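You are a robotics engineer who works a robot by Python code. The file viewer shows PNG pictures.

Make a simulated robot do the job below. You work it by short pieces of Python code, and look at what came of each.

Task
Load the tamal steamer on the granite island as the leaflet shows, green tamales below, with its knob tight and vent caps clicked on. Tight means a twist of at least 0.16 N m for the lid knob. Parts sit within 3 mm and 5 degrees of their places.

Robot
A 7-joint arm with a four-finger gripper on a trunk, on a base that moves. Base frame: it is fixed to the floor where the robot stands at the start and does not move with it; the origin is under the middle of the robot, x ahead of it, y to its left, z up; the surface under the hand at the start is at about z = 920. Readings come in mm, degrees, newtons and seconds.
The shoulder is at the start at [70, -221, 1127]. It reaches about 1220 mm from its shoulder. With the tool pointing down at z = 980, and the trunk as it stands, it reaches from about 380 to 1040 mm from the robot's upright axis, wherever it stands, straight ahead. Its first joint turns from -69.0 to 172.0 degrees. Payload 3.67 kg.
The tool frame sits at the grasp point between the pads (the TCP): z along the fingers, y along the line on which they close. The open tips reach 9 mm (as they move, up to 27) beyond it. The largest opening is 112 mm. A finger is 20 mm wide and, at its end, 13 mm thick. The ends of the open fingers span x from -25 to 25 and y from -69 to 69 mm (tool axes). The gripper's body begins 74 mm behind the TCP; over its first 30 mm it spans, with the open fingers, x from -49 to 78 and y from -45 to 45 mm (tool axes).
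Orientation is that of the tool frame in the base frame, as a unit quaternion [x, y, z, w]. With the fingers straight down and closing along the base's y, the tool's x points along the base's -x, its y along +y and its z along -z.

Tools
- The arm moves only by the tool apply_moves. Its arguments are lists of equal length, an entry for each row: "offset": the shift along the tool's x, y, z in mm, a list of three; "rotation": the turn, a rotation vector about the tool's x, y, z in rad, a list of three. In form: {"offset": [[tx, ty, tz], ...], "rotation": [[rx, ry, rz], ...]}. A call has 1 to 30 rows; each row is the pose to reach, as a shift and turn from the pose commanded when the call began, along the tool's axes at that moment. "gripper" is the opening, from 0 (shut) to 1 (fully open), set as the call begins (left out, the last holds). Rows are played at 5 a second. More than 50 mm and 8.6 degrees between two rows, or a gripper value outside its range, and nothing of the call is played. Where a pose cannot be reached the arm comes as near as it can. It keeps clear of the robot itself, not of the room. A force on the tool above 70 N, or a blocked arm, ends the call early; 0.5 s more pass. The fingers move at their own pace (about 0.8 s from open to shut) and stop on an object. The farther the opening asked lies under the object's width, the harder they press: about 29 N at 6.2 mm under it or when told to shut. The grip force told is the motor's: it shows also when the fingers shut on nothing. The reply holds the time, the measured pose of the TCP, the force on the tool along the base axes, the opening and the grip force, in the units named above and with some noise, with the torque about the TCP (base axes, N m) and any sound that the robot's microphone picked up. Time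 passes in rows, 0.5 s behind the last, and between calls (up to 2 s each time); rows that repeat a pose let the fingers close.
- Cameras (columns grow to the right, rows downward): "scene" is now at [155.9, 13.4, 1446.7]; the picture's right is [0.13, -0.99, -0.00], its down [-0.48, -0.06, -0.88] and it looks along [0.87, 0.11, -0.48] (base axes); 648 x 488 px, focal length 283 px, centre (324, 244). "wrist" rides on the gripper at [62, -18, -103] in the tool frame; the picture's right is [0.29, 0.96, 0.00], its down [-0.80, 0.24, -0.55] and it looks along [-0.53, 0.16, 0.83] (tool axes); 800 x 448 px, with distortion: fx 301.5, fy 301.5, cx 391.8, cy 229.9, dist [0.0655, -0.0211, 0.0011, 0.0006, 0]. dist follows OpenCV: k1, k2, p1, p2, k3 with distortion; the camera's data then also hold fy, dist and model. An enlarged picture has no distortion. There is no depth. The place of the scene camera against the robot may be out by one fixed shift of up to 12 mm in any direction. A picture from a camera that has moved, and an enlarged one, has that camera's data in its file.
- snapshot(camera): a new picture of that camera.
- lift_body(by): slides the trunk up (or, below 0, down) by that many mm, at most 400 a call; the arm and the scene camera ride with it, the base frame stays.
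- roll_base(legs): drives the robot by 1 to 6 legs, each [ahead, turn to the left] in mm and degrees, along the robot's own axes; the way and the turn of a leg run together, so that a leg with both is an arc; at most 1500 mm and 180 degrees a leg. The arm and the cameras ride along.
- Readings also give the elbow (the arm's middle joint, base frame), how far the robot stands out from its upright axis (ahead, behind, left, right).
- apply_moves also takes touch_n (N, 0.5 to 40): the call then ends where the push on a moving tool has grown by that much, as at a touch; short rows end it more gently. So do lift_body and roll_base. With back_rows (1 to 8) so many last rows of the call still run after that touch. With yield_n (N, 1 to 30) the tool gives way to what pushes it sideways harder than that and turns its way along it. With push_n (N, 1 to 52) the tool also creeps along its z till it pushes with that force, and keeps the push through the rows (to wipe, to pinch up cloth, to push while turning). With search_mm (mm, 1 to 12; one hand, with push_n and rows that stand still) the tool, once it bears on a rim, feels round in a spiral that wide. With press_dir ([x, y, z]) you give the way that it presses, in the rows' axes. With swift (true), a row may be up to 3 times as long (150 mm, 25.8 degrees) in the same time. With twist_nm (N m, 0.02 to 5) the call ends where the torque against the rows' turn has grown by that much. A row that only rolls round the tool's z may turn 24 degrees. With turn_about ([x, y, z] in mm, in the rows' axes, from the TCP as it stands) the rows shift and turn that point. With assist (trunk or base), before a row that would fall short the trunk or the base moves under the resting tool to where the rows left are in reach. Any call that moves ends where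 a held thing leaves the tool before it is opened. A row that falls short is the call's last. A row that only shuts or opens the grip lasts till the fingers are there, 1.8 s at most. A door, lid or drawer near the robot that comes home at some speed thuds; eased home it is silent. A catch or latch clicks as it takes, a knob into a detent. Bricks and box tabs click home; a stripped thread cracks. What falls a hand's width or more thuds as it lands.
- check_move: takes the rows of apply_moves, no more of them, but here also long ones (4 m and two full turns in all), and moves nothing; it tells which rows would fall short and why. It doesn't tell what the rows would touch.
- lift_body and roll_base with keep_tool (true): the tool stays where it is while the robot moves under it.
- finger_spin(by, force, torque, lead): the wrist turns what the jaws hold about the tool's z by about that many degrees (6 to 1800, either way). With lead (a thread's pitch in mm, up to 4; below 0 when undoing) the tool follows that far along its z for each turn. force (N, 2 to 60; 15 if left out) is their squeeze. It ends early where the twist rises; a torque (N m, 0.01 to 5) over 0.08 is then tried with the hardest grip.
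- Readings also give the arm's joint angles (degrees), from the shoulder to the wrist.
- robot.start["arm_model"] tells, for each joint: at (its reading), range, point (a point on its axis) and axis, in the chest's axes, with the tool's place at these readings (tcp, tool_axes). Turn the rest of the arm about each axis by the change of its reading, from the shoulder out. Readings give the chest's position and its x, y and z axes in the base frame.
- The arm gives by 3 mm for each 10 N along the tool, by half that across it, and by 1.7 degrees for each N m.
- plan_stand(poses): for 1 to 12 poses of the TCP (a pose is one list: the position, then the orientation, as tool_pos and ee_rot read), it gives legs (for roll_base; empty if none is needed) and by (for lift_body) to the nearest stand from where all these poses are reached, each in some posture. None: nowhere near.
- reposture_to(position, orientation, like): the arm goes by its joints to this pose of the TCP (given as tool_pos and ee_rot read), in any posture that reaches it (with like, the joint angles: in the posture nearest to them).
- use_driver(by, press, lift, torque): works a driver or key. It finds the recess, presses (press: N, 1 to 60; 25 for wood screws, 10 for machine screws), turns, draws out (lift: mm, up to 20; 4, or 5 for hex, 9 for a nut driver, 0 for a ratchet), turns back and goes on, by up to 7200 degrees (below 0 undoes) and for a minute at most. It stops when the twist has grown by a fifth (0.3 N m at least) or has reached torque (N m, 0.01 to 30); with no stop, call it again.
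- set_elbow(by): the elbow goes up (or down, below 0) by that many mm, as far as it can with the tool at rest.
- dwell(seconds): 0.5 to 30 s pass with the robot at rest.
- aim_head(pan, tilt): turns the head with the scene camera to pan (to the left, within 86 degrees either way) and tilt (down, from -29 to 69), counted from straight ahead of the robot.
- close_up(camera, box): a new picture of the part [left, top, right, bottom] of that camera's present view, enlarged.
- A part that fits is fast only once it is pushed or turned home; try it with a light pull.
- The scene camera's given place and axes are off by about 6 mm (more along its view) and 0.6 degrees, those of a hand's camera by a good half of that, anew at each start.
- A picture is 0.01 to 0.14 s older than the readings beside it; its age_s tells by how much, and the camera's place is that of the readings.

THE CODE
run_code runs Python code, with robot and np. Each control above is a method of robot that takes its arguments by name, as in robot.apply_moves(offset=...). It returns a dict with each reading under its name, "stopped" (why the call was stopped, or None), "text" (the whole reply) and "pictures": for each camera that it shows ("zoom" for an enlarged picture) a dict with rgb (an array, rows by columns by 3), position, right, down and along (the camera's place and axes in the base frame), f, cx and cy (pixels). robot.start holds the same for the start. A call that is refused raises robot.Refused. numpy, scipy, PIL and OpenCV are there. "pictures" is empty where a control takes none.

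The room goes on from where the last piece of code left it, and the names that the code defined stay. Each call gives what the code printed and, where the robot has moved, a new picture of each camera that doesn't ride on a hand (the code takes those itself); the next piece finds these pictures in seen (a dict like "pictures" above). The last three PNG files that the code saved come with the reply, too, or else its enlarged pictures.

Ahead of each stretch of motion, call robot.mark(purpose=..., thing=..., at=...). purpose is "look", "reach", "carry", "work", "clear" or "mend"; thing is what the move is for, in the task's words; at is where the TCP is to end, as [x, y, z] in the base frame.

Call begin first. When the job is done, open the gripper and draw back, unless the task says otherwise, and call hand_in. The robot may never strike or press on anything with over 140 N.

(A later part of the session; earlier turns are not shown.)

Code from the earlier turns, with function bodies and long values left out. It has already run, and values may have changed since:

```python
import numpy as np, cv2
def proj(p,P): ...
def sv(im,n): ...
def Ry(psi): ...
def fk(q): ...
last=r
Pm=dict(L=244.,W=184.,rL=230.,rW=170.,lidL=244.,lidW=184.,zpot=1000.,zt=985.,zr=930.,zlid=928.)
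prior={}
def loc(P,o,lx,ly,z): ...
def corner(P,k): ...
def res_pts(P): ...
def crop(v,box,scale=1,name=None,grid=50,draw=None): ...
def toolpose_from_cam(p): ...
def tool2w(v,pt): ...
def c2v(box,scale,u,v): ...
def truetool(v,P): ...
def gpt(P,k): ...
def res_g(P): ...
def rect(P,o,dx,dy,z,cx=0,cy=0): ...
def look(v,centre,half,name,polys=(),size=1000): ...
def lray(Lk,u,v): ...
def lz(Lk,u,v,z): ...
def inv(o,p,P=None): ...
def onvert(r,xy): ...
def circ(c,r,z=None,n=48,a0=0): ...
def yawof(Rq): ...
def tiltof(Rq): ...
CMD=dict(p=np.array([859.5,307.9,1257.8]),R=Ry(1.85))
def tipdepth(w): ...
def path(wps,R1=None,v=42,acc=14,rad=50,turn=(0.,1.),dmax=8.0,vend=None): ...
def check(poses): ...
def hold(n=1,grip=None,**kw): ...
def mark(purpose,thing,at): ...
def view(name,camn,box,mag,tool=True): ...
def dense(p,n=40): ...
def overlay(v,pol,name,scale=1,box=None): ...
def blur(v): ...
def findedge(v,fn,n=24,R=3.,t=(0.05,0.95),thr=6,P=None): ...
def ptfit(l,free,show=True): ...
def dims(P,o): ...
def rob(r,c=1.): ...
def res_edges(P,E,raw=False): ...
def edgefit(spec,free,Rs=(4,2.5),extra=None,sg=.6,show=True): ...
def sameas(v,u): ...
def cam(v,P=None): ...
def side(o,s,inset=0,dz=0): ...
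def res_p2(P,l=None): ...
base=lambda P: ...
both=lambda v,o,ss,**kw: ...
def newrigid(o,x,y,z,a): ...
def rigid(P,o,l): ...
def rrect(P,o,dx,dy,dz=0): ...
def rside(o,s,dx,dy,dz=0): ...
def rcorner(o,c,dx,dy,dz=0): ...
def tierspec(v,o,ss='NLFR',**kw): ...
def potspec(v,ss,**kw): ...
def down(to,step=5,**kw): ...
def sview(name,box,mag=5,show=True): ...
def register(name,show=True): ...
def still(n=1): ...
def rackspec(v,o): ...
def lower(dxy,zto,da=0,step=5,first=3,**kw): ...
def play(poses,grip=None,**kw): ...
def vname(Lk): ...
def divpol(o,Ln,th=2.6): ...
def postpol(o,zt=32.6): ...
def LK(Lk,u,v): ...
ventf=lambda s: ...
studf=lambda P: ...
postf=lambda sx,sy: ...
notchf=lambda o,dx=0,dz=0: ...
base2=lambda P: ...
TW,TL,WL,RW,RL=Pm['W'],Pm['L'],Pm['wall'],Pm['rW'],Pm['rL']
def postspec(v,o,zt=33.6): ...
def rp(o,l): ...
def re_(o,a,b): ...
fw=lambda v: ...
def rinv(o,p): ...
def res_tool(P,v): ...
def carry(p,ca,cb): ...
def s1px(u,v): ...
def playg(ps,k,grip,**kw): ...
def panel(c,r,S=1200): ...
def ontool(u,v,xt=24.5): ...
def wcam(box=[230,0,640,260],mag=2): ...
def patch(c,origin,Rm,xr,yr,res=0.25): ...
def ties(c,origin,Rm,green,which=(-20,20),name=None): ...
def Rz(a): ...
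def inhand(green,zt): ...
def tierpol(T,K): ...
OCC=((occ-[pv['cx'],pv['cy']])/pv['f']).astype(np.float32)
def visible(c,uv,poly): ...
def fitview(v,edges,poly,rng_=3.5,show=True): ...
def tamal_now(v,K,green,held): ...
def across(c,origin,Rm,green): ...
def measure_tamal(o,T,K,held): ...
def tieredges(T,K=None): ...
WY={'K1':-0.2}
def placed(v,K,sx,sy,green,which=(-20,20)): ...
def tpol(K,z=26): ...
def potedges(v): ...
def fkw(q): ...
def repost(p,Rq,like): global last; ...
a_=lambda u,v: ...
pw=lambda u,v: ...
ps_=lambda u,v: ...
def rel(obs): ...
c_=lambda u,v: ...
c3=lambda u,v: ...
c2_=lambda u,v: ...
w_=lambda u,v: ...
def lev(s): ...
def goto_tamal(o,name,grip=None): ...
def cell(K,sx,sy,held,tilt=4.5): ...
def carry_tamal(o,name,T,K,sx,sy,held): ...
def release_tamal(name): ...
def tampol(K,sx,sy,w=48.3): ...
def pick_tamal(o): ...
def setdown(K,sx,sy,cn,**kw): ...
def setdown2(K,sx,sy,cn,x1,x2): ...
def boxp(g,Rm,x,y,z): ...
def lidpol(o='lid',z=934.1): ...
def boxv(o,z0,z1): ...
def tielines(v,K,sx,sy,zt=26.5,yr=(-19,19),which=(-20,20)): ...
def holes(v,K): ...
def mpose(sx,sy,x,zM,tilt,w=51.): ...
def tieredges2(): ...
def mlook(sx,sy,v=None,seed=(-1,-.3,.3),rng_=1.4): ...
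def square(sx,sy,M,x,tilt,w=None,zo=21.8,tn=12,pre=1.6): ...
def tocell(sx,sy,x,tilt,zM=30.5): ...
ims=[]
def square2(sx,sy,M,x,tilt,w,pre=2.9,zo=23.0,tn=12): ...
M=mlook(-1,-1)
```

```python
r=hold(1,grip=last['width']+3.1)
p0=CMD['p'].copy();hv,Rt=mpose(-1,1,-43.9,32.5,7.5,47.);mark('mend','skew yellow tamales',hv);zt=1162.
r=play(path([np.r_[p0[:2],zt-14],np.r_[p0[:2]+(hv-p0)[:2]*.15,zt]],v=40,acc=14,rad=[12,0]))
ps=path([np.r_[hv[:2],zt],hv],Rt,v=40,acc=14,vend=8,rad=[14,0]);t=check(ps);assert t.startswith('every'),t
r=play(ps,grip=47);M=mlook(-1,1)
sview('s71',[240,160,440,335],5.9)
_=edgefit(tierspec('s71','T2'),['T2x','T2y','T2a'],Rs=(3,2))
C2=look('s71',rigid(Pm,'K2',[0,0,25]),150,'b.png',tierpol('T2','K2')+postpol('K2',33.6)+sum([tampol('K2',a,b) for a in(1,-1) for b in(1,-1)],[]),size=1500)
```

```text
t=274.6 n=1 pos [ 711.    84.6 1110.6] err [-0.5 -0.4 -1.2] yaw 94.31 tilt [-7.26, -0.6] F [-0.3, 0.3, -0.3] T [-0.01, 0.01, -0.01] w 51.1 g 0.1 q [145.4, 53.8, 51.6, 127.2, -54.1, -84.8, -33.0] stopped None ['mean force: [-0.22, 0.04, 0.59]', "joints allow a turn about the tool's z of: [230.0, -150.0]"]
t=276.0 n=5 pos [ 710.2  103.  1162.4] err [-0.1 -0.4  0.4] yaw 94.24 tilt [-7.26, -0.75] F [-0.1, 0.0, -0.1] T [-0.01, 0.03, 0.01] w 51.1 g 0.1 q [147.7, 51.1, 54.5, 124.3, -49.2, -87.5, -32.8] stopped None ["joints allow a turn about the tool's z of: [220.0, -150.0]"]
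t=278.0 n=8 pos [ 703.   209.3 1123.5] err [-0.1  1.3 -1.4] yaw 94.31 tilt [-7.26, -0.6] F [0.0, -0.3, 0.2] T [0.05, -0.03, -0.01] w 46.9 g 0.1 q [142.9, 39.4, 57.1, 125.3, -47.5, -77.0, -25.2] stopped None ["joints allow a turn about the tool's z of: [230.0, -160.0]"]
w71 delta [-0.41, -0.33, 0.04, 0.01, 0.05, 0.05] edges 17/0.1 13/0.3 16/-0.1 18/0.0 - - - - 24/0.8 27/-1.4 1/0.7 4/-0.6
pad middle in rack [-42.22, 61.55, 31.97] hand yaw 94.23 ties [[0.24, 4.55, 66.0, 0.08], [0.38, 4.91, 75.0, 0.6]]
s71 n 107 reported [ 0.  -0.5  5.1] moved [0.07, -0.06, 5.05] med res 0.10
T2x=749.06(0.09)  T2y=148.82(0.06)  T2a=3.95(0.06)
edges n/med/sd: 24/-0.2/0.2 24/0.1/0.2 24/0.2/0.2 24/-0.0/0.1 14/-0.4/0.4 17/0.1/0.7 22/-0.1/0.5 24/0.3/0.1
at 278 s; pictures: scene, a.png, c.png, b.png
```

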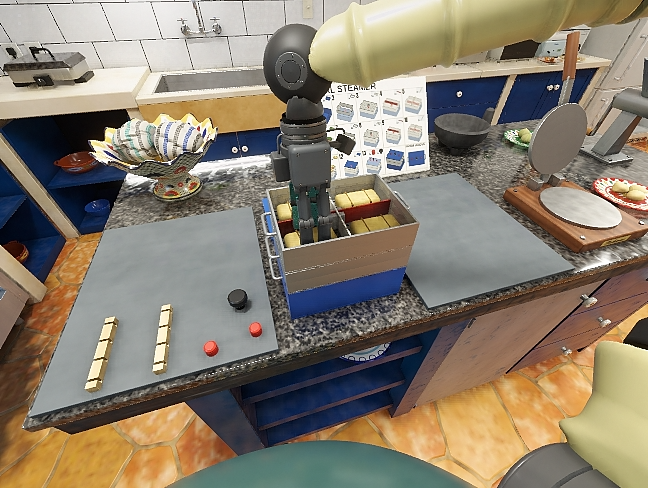

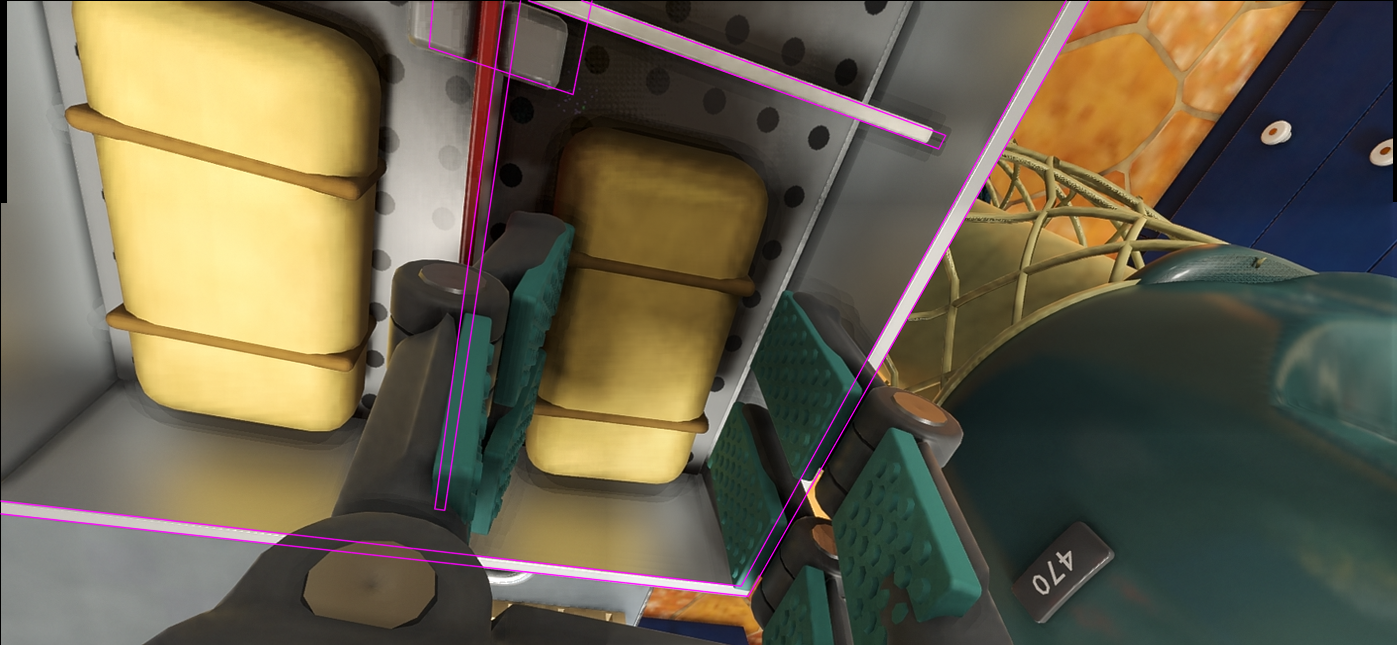

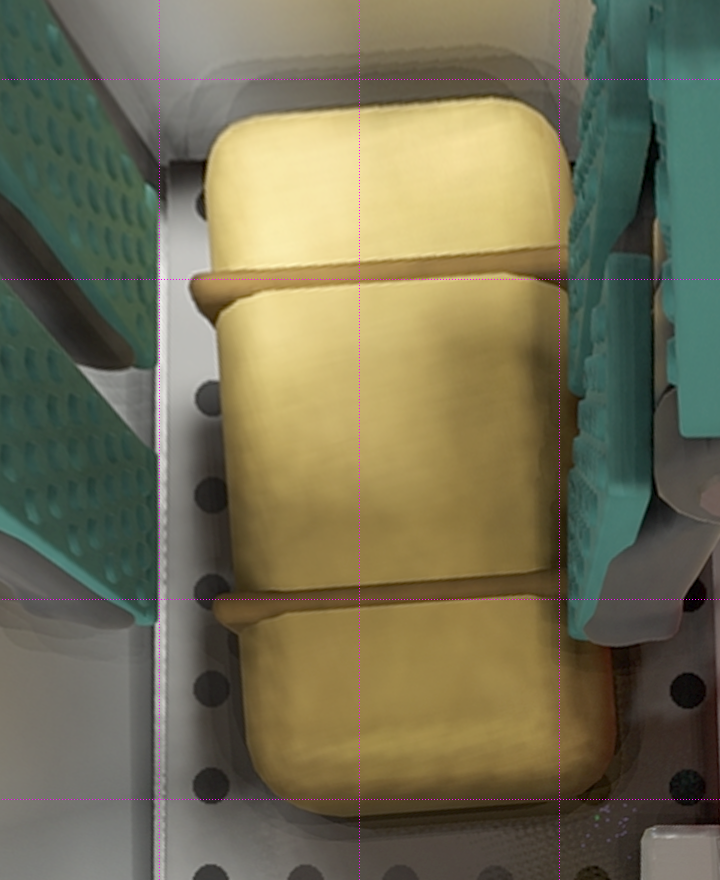

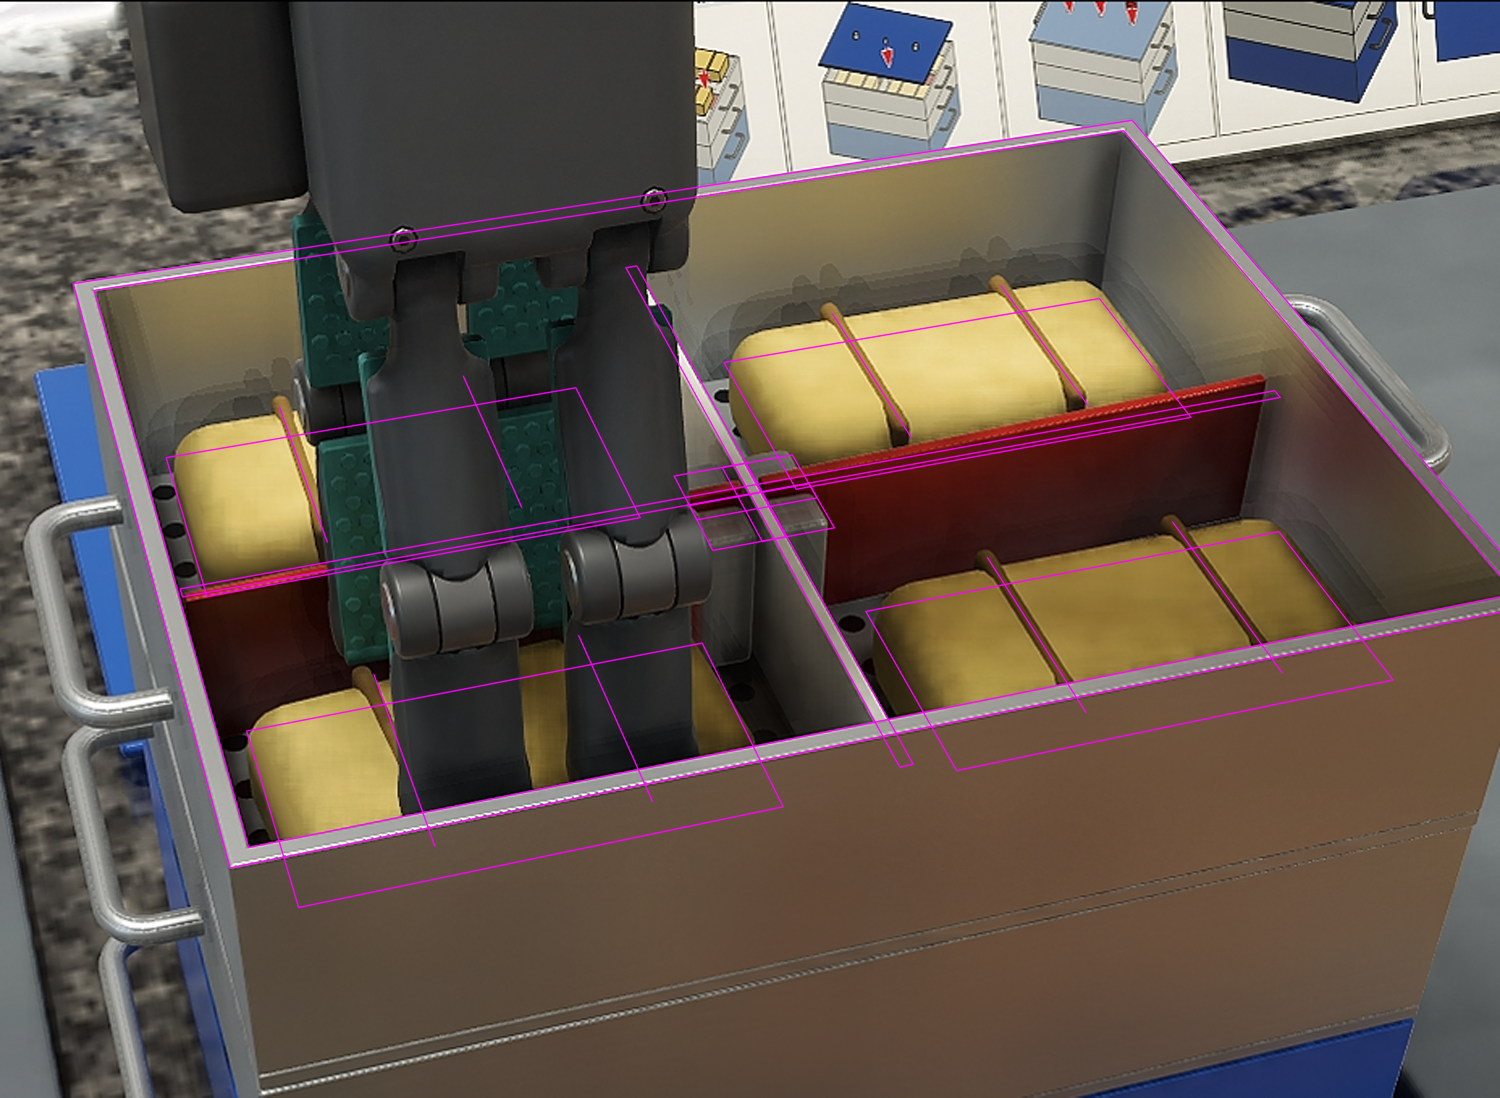

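```python
def rackfit(v,show=True):
    H,im=holes(v,'K2');p=14.35
    X=np.array([rigid(Pm,'K2',[h[0],h[1],0]) for h in H])
    return H
for v in['s54','w58','w67','w69','w70']: 
    H=rackfit(v);print(v,len(H),np.round(H[:40:4],1).tolist())
v='w71'
for i in range(6): Pm[f'{v}_{i}']=0.
Pm[v+'_0']=-1.2
print(fitview(v,[rside('T2',s,TW-2*i,TL-2*i) for s in 'NLFR' for i in(0,WL)]+[re_('K2',[-80,WY['K2']+s*1.25,36.6],[80,WY['K2']+s*1.25,36.6]) for s in(-1,1)],OCC,rng_=1.4)[0])
H,im=holes(v,'K2');print(np.round(H,1).tolist())
B=overlay(v,tierpol('T2','K2')+postpol('K2',33.2),'a.png',2,[300,0,1100,500])
C3=look('s71',rigid(Pm,'K2',[0,0,32]),30,'c.png',postpol('K2',33.6),size=1000)
```

```text
s54 42 [[-20.6, -108.3], [-20.4, -50.8], [-20.3, 21.0], [-20.1, 78.5], [-6.4, -79.7], [-6.2, 21.0], [-6.2, 78.5], [64.2, -108.6], [64.4, -36.8], [78.3, -94.3]]
w58 26 [[37.0, -93.0], [37.0, -35.3], [51.2, -78.6], [51.2, -20.8], [65.3, -49.7], [79.5, -78.5], [79.4, -20.8]]
w67 2 [[-77.3, -107.8]]
w69 1 [[-77.0, 50.6]]
w70 1 [[-76.2, 50.4]]
w71 delta [-1.45, -0.44, -0.3, -0.0, 0.03, 0.06] edges 17/0.1 16/0.1 17/-0.0 18/0.0 - - - - 23/0.7 26/-1.4
[ 703.7  207.7 1124.1]
[[-75.5, 7.7]]
at 278 s; pictures: a.png, c.png
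```

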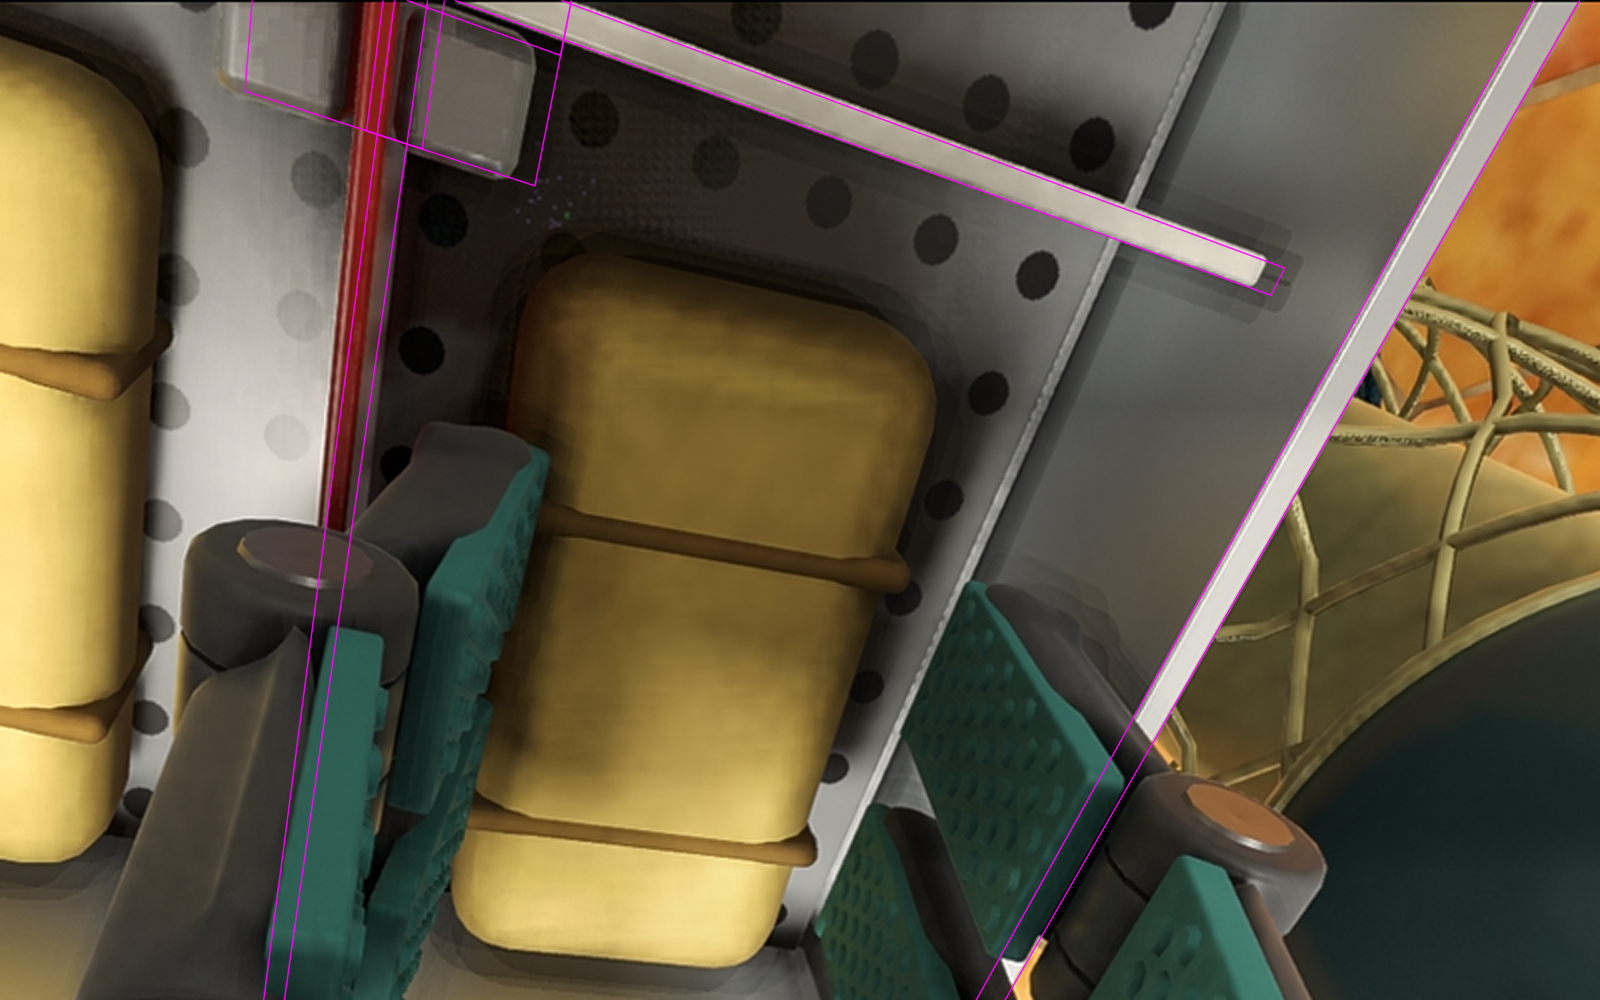

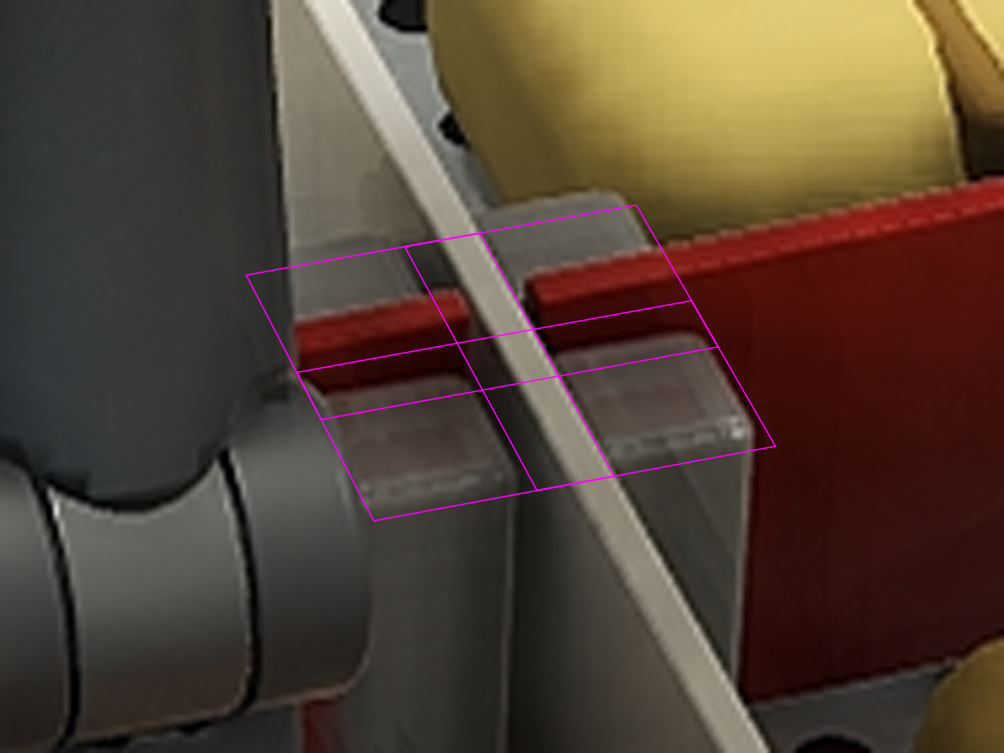

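```python
Pm['hpx']=14.2;Pm['hpy']=14.37
pk=[((594,119),-1.5,.5),((715,162),-2.5,.5),((828,201),-3.5,.5),((936,239),-4.5,.5),((1037,274),-5.5,.5),((443,219),-.5,1.5),((421,349),-.5,2.5),((988,393),-5.5,1.5),((944,499),-5.5,2.5),((866,686),-5.5,4.5),((835,767),-5.5,5.5),((1092,144),-5.5,-.5),((317,178),.5,1.5),((300,313),.5,2.5),((287,436),.5,3.5)]
l=[('w71',(lambda i,j:lambda P:rigid(P,'K2',[i*P['hpx'],j*P['hpy'],0]))(i,j),np.array(c2v(B['box'],B['sc'],*uv))) for uv,i,j in pk]
prior['hpx']=(14.15,.03);prior['hpy']=(14.37,.03)
ptfit(l,['K2x','K2y','K2a','hpx','hpy'])
print(np.round([proj(cam(v),fn(Pm))[0]-uv for v,fn,uv in l],1).tolist())
WY['K2']=-0.5
M=mlook(-1,1,'w71')
for sx,sy in((1,-1),(-1,-1)): print(sx,sy,tielines('s71','K2',sx,sy,yr=(-19,19) if sx>0 else (-19,6)))
print(1,1,tielines('w71','K2',1,1))
C2=look('s71',rigid(Pm,'K2',[-10,-55,25]),85,'b.png',tierpol('T2','K2')+postpol('K2',33.6)+sum([tampol('K2',a,b) for a in(1,-1) for b in(1,-1)],[]),size=1300)
```

```text
K2x=750.23(0.11)  K2y=149.36(0.12)  K2a=3.86(0.11)  hpx=14.17(0.03)  hpy=14.37(0.03)
[[0.3, -0.0], [-0.3, -0.5], [-0.1, -0.0], [-0.4, -0.1], [0.1, 0.3], [0.4, 0.1], [0.5, -0.1], [0.1, -0.4], [-0.1, -0.0], [0.0, -0.5], [-1.5, -0.1], [-0.2, 0.2], [-0.3, 0.4], [0.5, 0.5], [0.1, -0.3]]
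w71 delta [-0.36, -0.12, 0.41, 0.07, 0.15, 0.28] edges 17/0.2 16/0.5 16/-0.2 18/-0.1 - - - - 22/0.8 20/-1.0 26/-0.2 9/-0.2
pad middle in rack [-45.12, 61.26, 32.31] hand yaw 94.11 ties [[0.3, 4.47, 67.0, 0.07], [0.52, 4.57, 76.0, 0.22]]
1 -1 [(np.float64(0.45), np.float64(-0.29), 76, np.float64(0.2)), (np.float64(0.47), np.float64(-0.36), 76, np.float64(0.16))]
-1 -1 [(np.float64(0.12), np.float64(0.85), 50, np.float64(0.56)), (np.float64(0.11), np.float64(0.67), 49, np.float64(0.77))]
1 1 [(np.float64(-0.37), np.float64(-0.29), 76, np.float64(0.11)), (np.float64(-0.13), np.float64(-0.17), 76, np.float64(0.22))]
at 278 s; pictures: a.png, c.png, b.png
```

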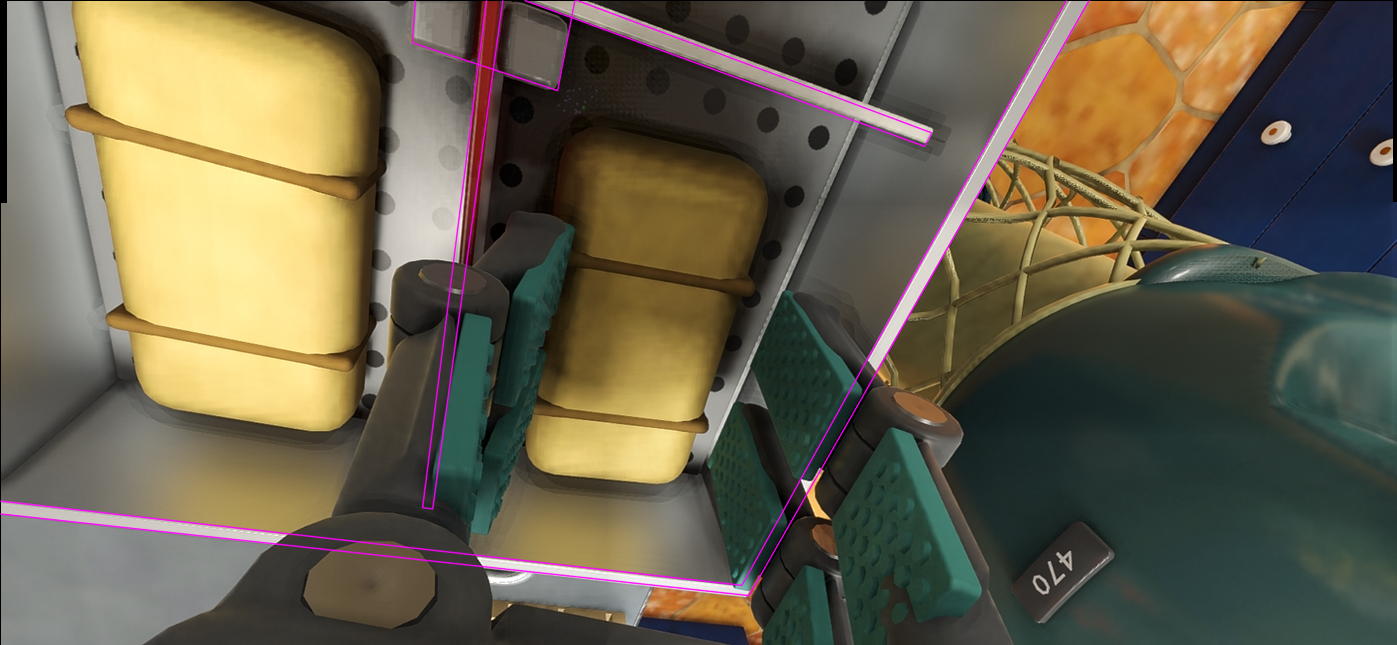

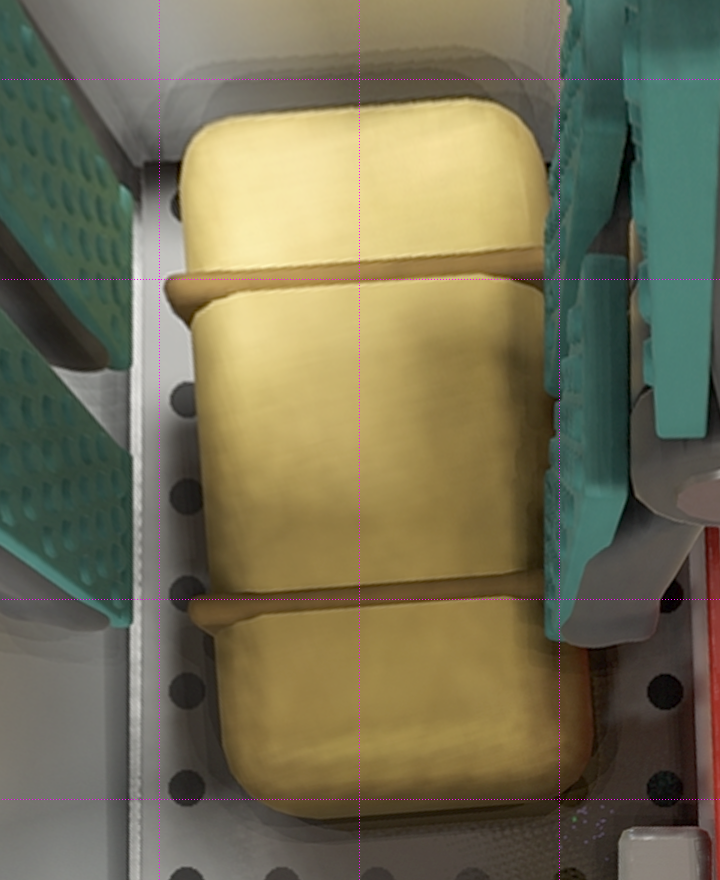

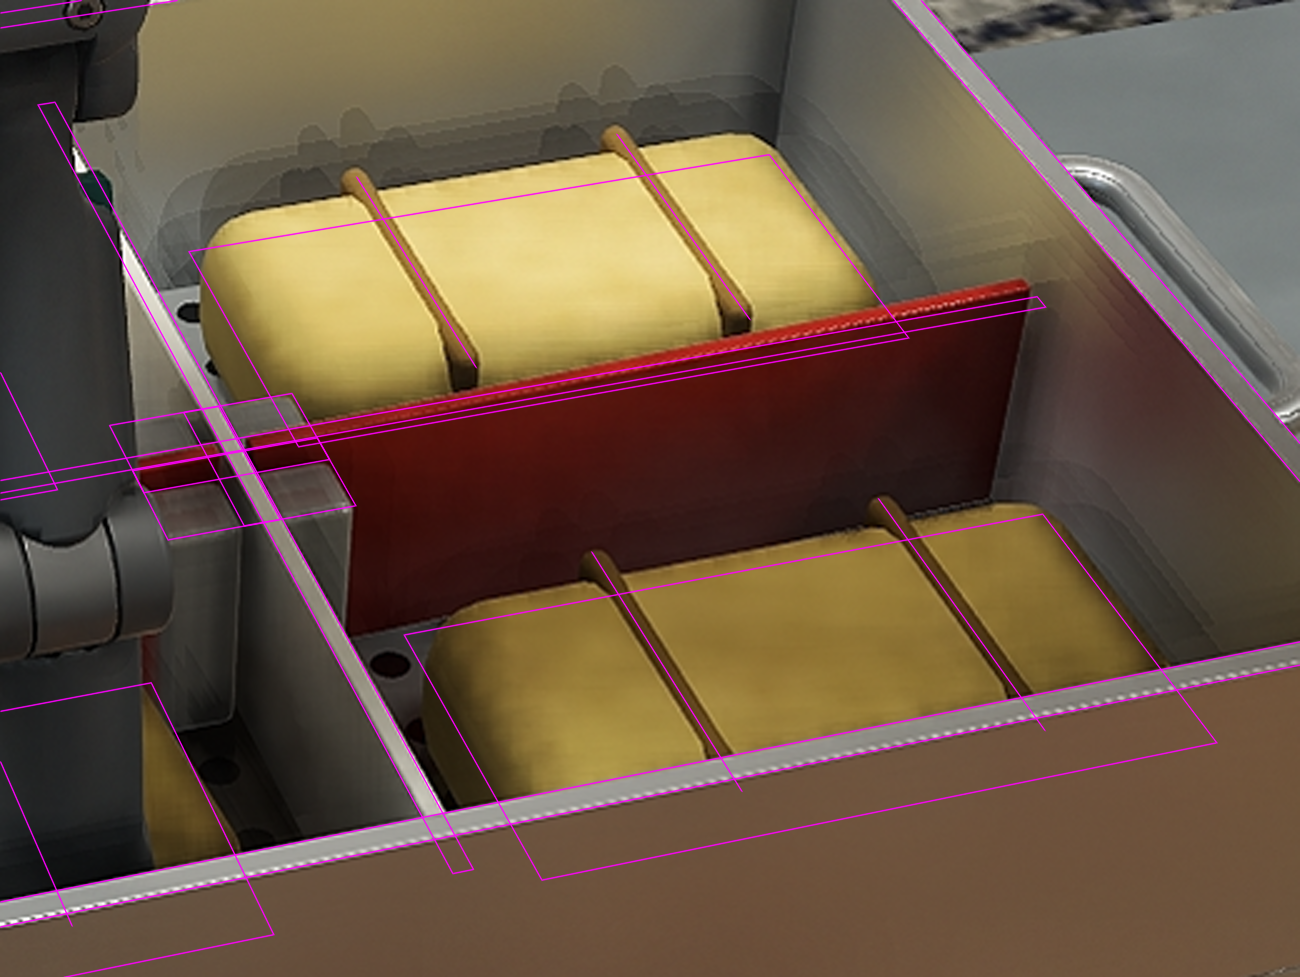

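```python
r=square2(-1,1,M,-43.8,4.5,54.4,pre=1.3,zo=22.3)
M=mlook(-1,1)
```

```text
t=279.3 n=4 pos [ 702.9  208.1 1111.2] err [ 0.2 -0.7 -1. ] yaw 93.57 tilt [-4.37, -0.3] F [-0.2, 0.1, 0.2] T [-0.03, -0.01, 0.02] w 54.1 g 0.1 q [143.2, 39.6, 56.5, 127.3, -50.7, -74.3, -23.0] stopped None ["joints allow a turn about the tool's z of: [230.0, -160.0]"]
t=279.8 n=1 pos [ 703.1  210.7 1111.9] err [ 0.4  1.9 -0.3] yaw 93.73 tilt [-4.29, -0.22] F [-0.5, -1.3, 0.8] T [0.01, 0.04, 0.01] w 48.2 g 14.8 q [143.1, 39.5, 56.5, 127.2, -50.7, -74.3, -23.0] stopped None ['mean force: [0.05, -0.63, 0.72]', "joints allow a turn about the tool's z of: [230.0, -160.0]"]
w72 delta [0.44, 0.39, 0.22, 0.01, 0.08, 0.24] edges 16/0.1 14/0.6 14/-0.2 15/0.0 - - - - 21/0.5 17/-0.5 10/-1.3 8/0.0
pad middle in rack [-44.04, 62.16, 19.97] hand yaw 93.59 ties [[1.31, -0.6, 67.0, 0.05], [1.34, -0.46, 76.0, 0.33]]
at 280 s; pictures: scene, a.png, c.png
```

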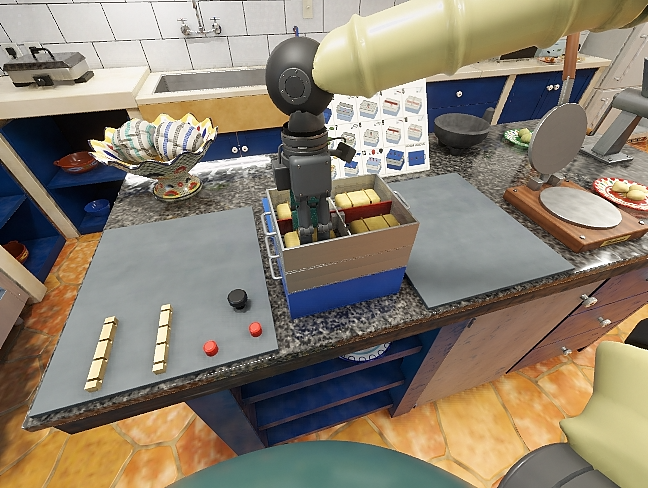

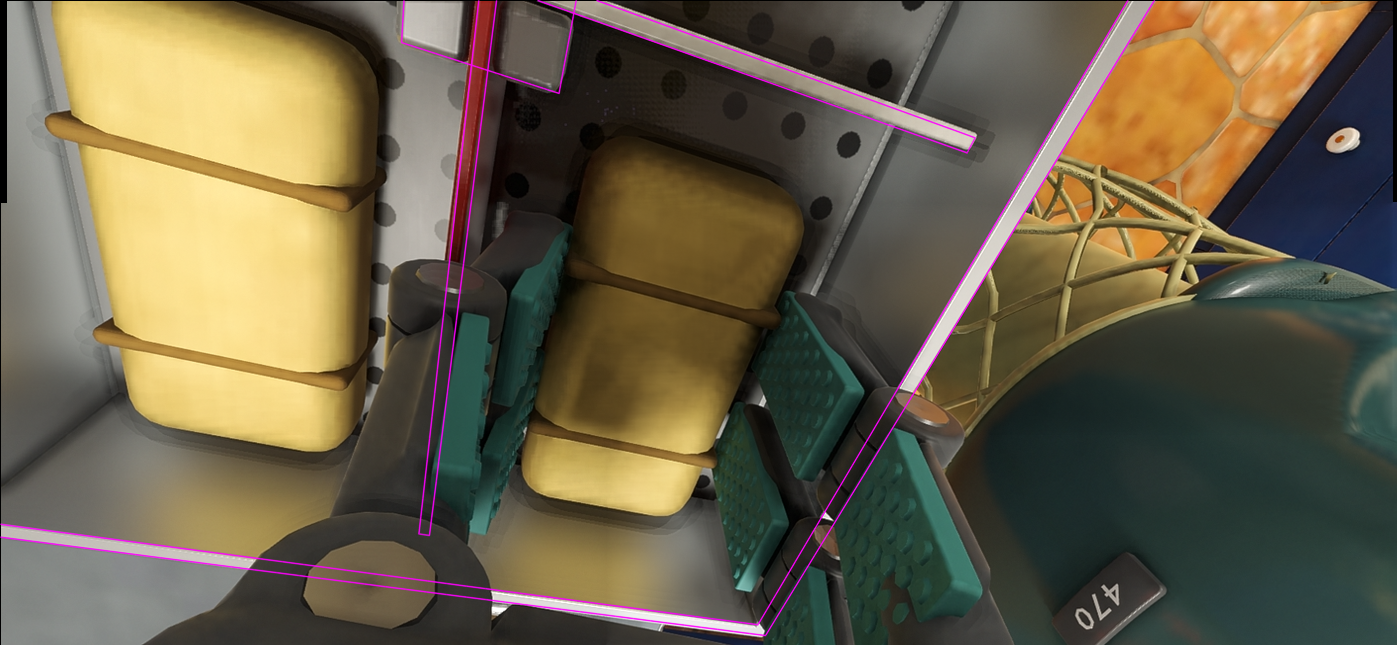

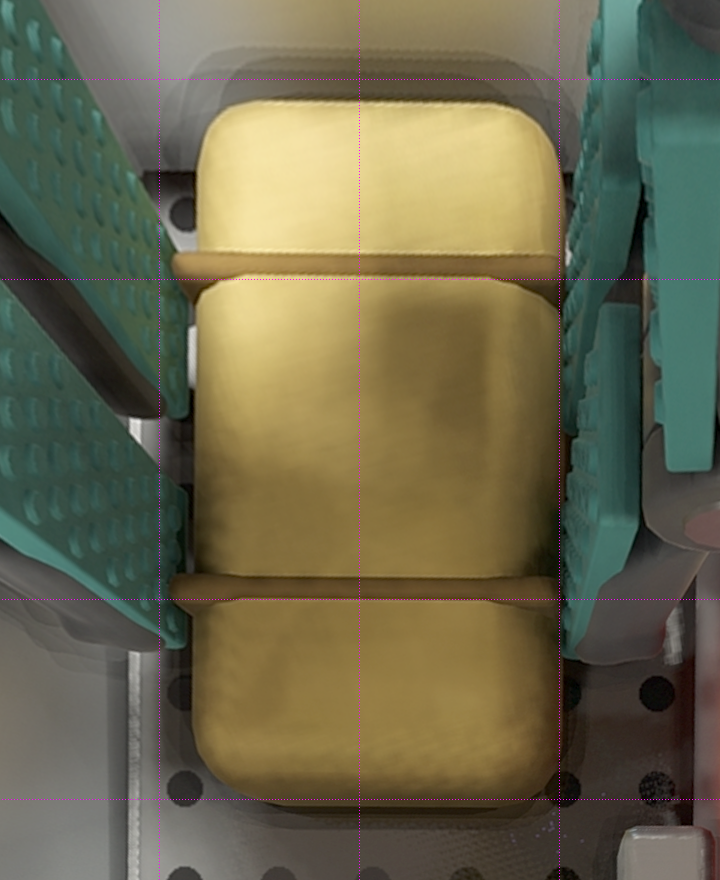

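```python
r=play([(CMD['p']+Rz(Pm['K2a'])@[-2.1,-1.2,-0.8],CMD['R'])])
M=mlook(-1,1)
```

```text
t=280.3 n=1 pos [ 700.9  207.4 1111.9] err [ 0.2 -0.   0.5] yaw 93.73 tilt [-4.37, -0.14] F [0.5, 0.5, 2.8] T [-0.07, 0.01, 0.02] w 48.2 g 14.6 q [143.3, 39.7, 56.4, 127.5, -50.7, -74.2, -23.0] stopped None ["joints allow a turn about the tool's z of: [230.0, -160.0]"]
w73 delta [-1.38, -1.09, -1.12, -0.01, -0.15, 0.13] edges 16/-0.1 9/0.1 13/-0.1 15/0.2 - - - - 22/0.4 17/-0.5 7/2.1 8/-0.1
pad middle in rack [-46.5, 61.09, 19.11] hand yaw 93.64 ties [[-0.12, -0.37, 66.0, 0.04], [-0.31, -0.59, 76.0, 0.2]]
at 280 s; pictures: scene, a.png, c.png
```

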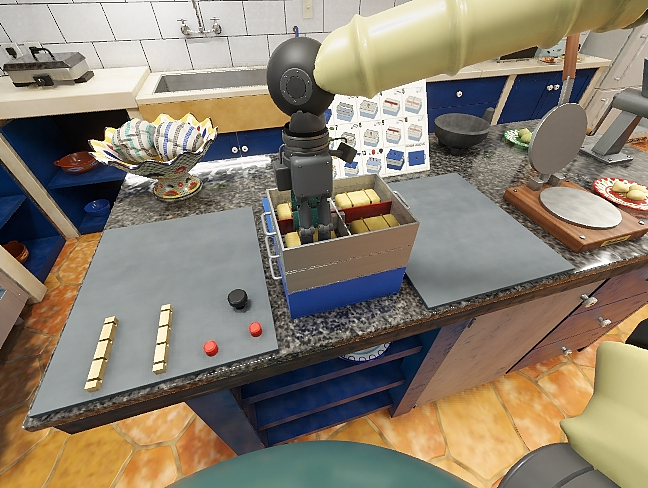

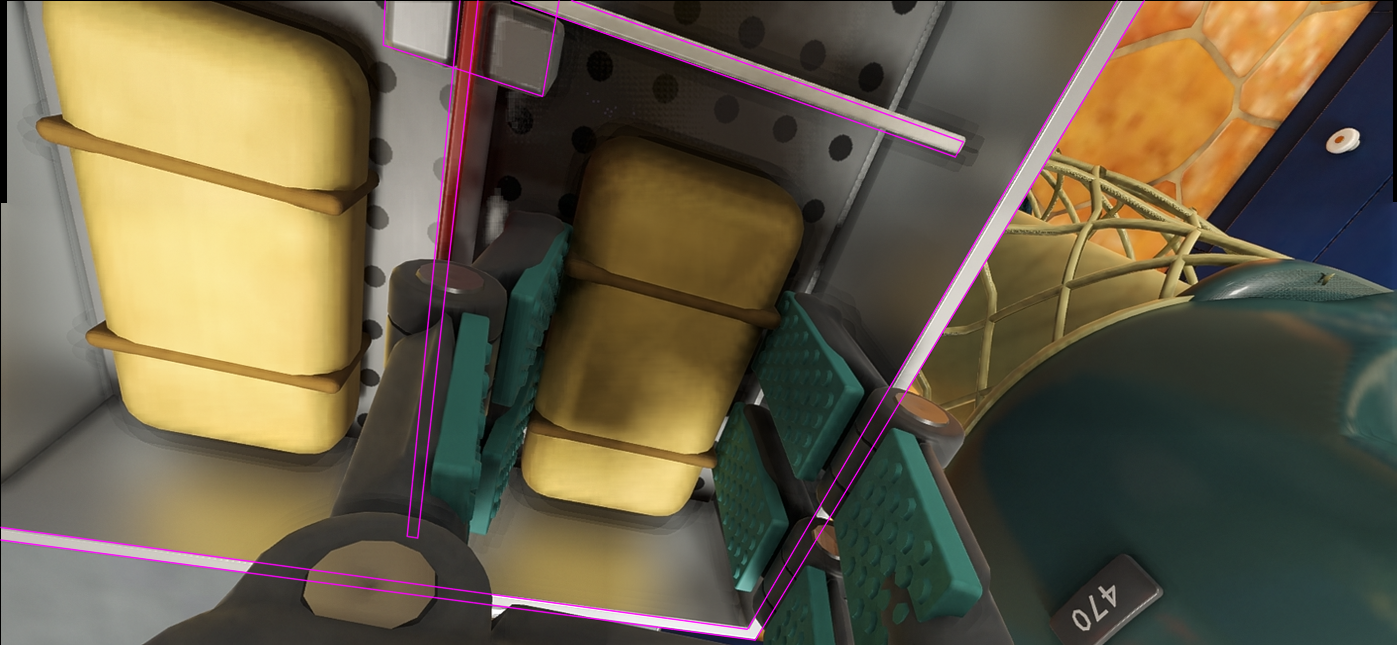

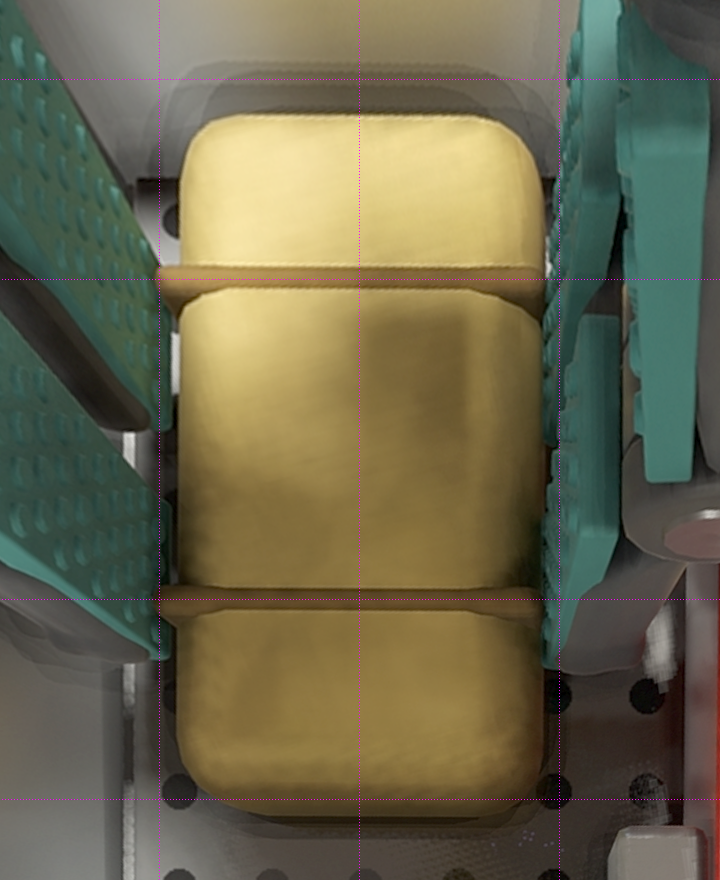

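```python
mark('clear','yellow tamales',CMD['p']+[0,0,60]);r=hold(1,grip=last['width']+3.1)
p0=CMD['p'].copy();RL=Ry(Pm['lida']+90);gl=np.r_[(loc(Pm,'lid',0,0,949)-RL.apply([15,0,0]))[:2],963.6]
mark('reach','lid',gl)
ps=path([np.r_[p0[:2],1178],[935,187,1178],gl+[0,0,110],gl+[0,0,36]],RL,v=44,acc=13,rad=[26,55,45,0],turn=(.2,.8))
t=check(ps);assert t.startswith('every'),t
r=play(ps);print(r['elbow'])
view('w74','wrist',[200,20,600,300],3);B=overlay('w74',lidpol(),'a.png')
sview('s74',[240,160,440,335],5.9)
_=edgefit(tierspec('s74','T2'),['T2x','T2y','T2a'],Rs=(3,2))
C2=look('s74',rigid(Pm,'K2',[0,0,25]),150,'b.png',tierpol('T2','K2')+postpol('K2',33.6)+sum([tampol('K2',a,b) for a in(1,-1) for b in(1,-1)],[]),size=1600)
for sx in(1,-1):
    for sy in(1,-1): print(sx,sy,[[float(x) for x in t] for t in tielines('s74','K2',sx,sy,yr=(-19,19) if sx>0 else (-19,6))])
```

```text
t=281.2 n=1 pos [ 700.6  207.5 1111.4] err [-0.1  0.1 -0. ] yaw 93.73 tilt [-4.37, -0.14] F [-0.1, -0.6, -0.3] T [0.01, -0.03, 0.01] w 51.4 g 0.0 q [143.3, 39.7, 56.4, 127.6, -50.7, -74.2, -22.9] stopped None ['mean force: [0.0, -0.35, 1.0]', "joints allow a turn about the tool's z of: [230.0, -160.0]"]
t=284.8 n=15 pos [987.6 179.7 998.7] err [ 0.2 -1.4 -0.9] yaw 93.73 tilt [-0.17, 0.16] F [-0.2, -0.5, -0.6] T [-0.02, 0.02, -0.02] w 51.4 g 0.0 q [123.3, 31.1, 51.7, 94.7, -61.7, -70.6, -43.0] stopped None ["joints allow a turn about the tool's z of: [270.0, -130.0]"]
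[676.3, -153.7, 1364.7]
s74 n 115 reported [ 0.3 -0.5  3.6] moved [-0.04, -0.06, 3.67] med res 0.09
T2x=746.90(0.10)  T2y=149.08(0.06)  T2a=4.38(0.06)
edges n/med/sd: 15/-0.2/0.2 23/0.1/0.1 24/0.3/0.2 24/-0.0/0.1 24/-0.3/0.4 24/0.3/0.2 22/-0.1/0.4 24/0.4/0.1
1 1 [[0.57, 0.56, 76.0, 0.46], [0.62, 0.56, 76.0, 0.41]]
1 -1 [[1.07, 0.41, 76.0, 0.6], [1.1, 0.29, 76.0, 0.53]]
-1 1 [[-0.32, 0.38, 45.0, 0.23], [-0.25, 0.37, 45.0, 0.21]]
-1 -1 [[0.13, 0.9, 47.0, 0.85], [0.17, 0.9, 46.0, 0.71]]
at 285 s; pictures: scene, a.png, b.png
```

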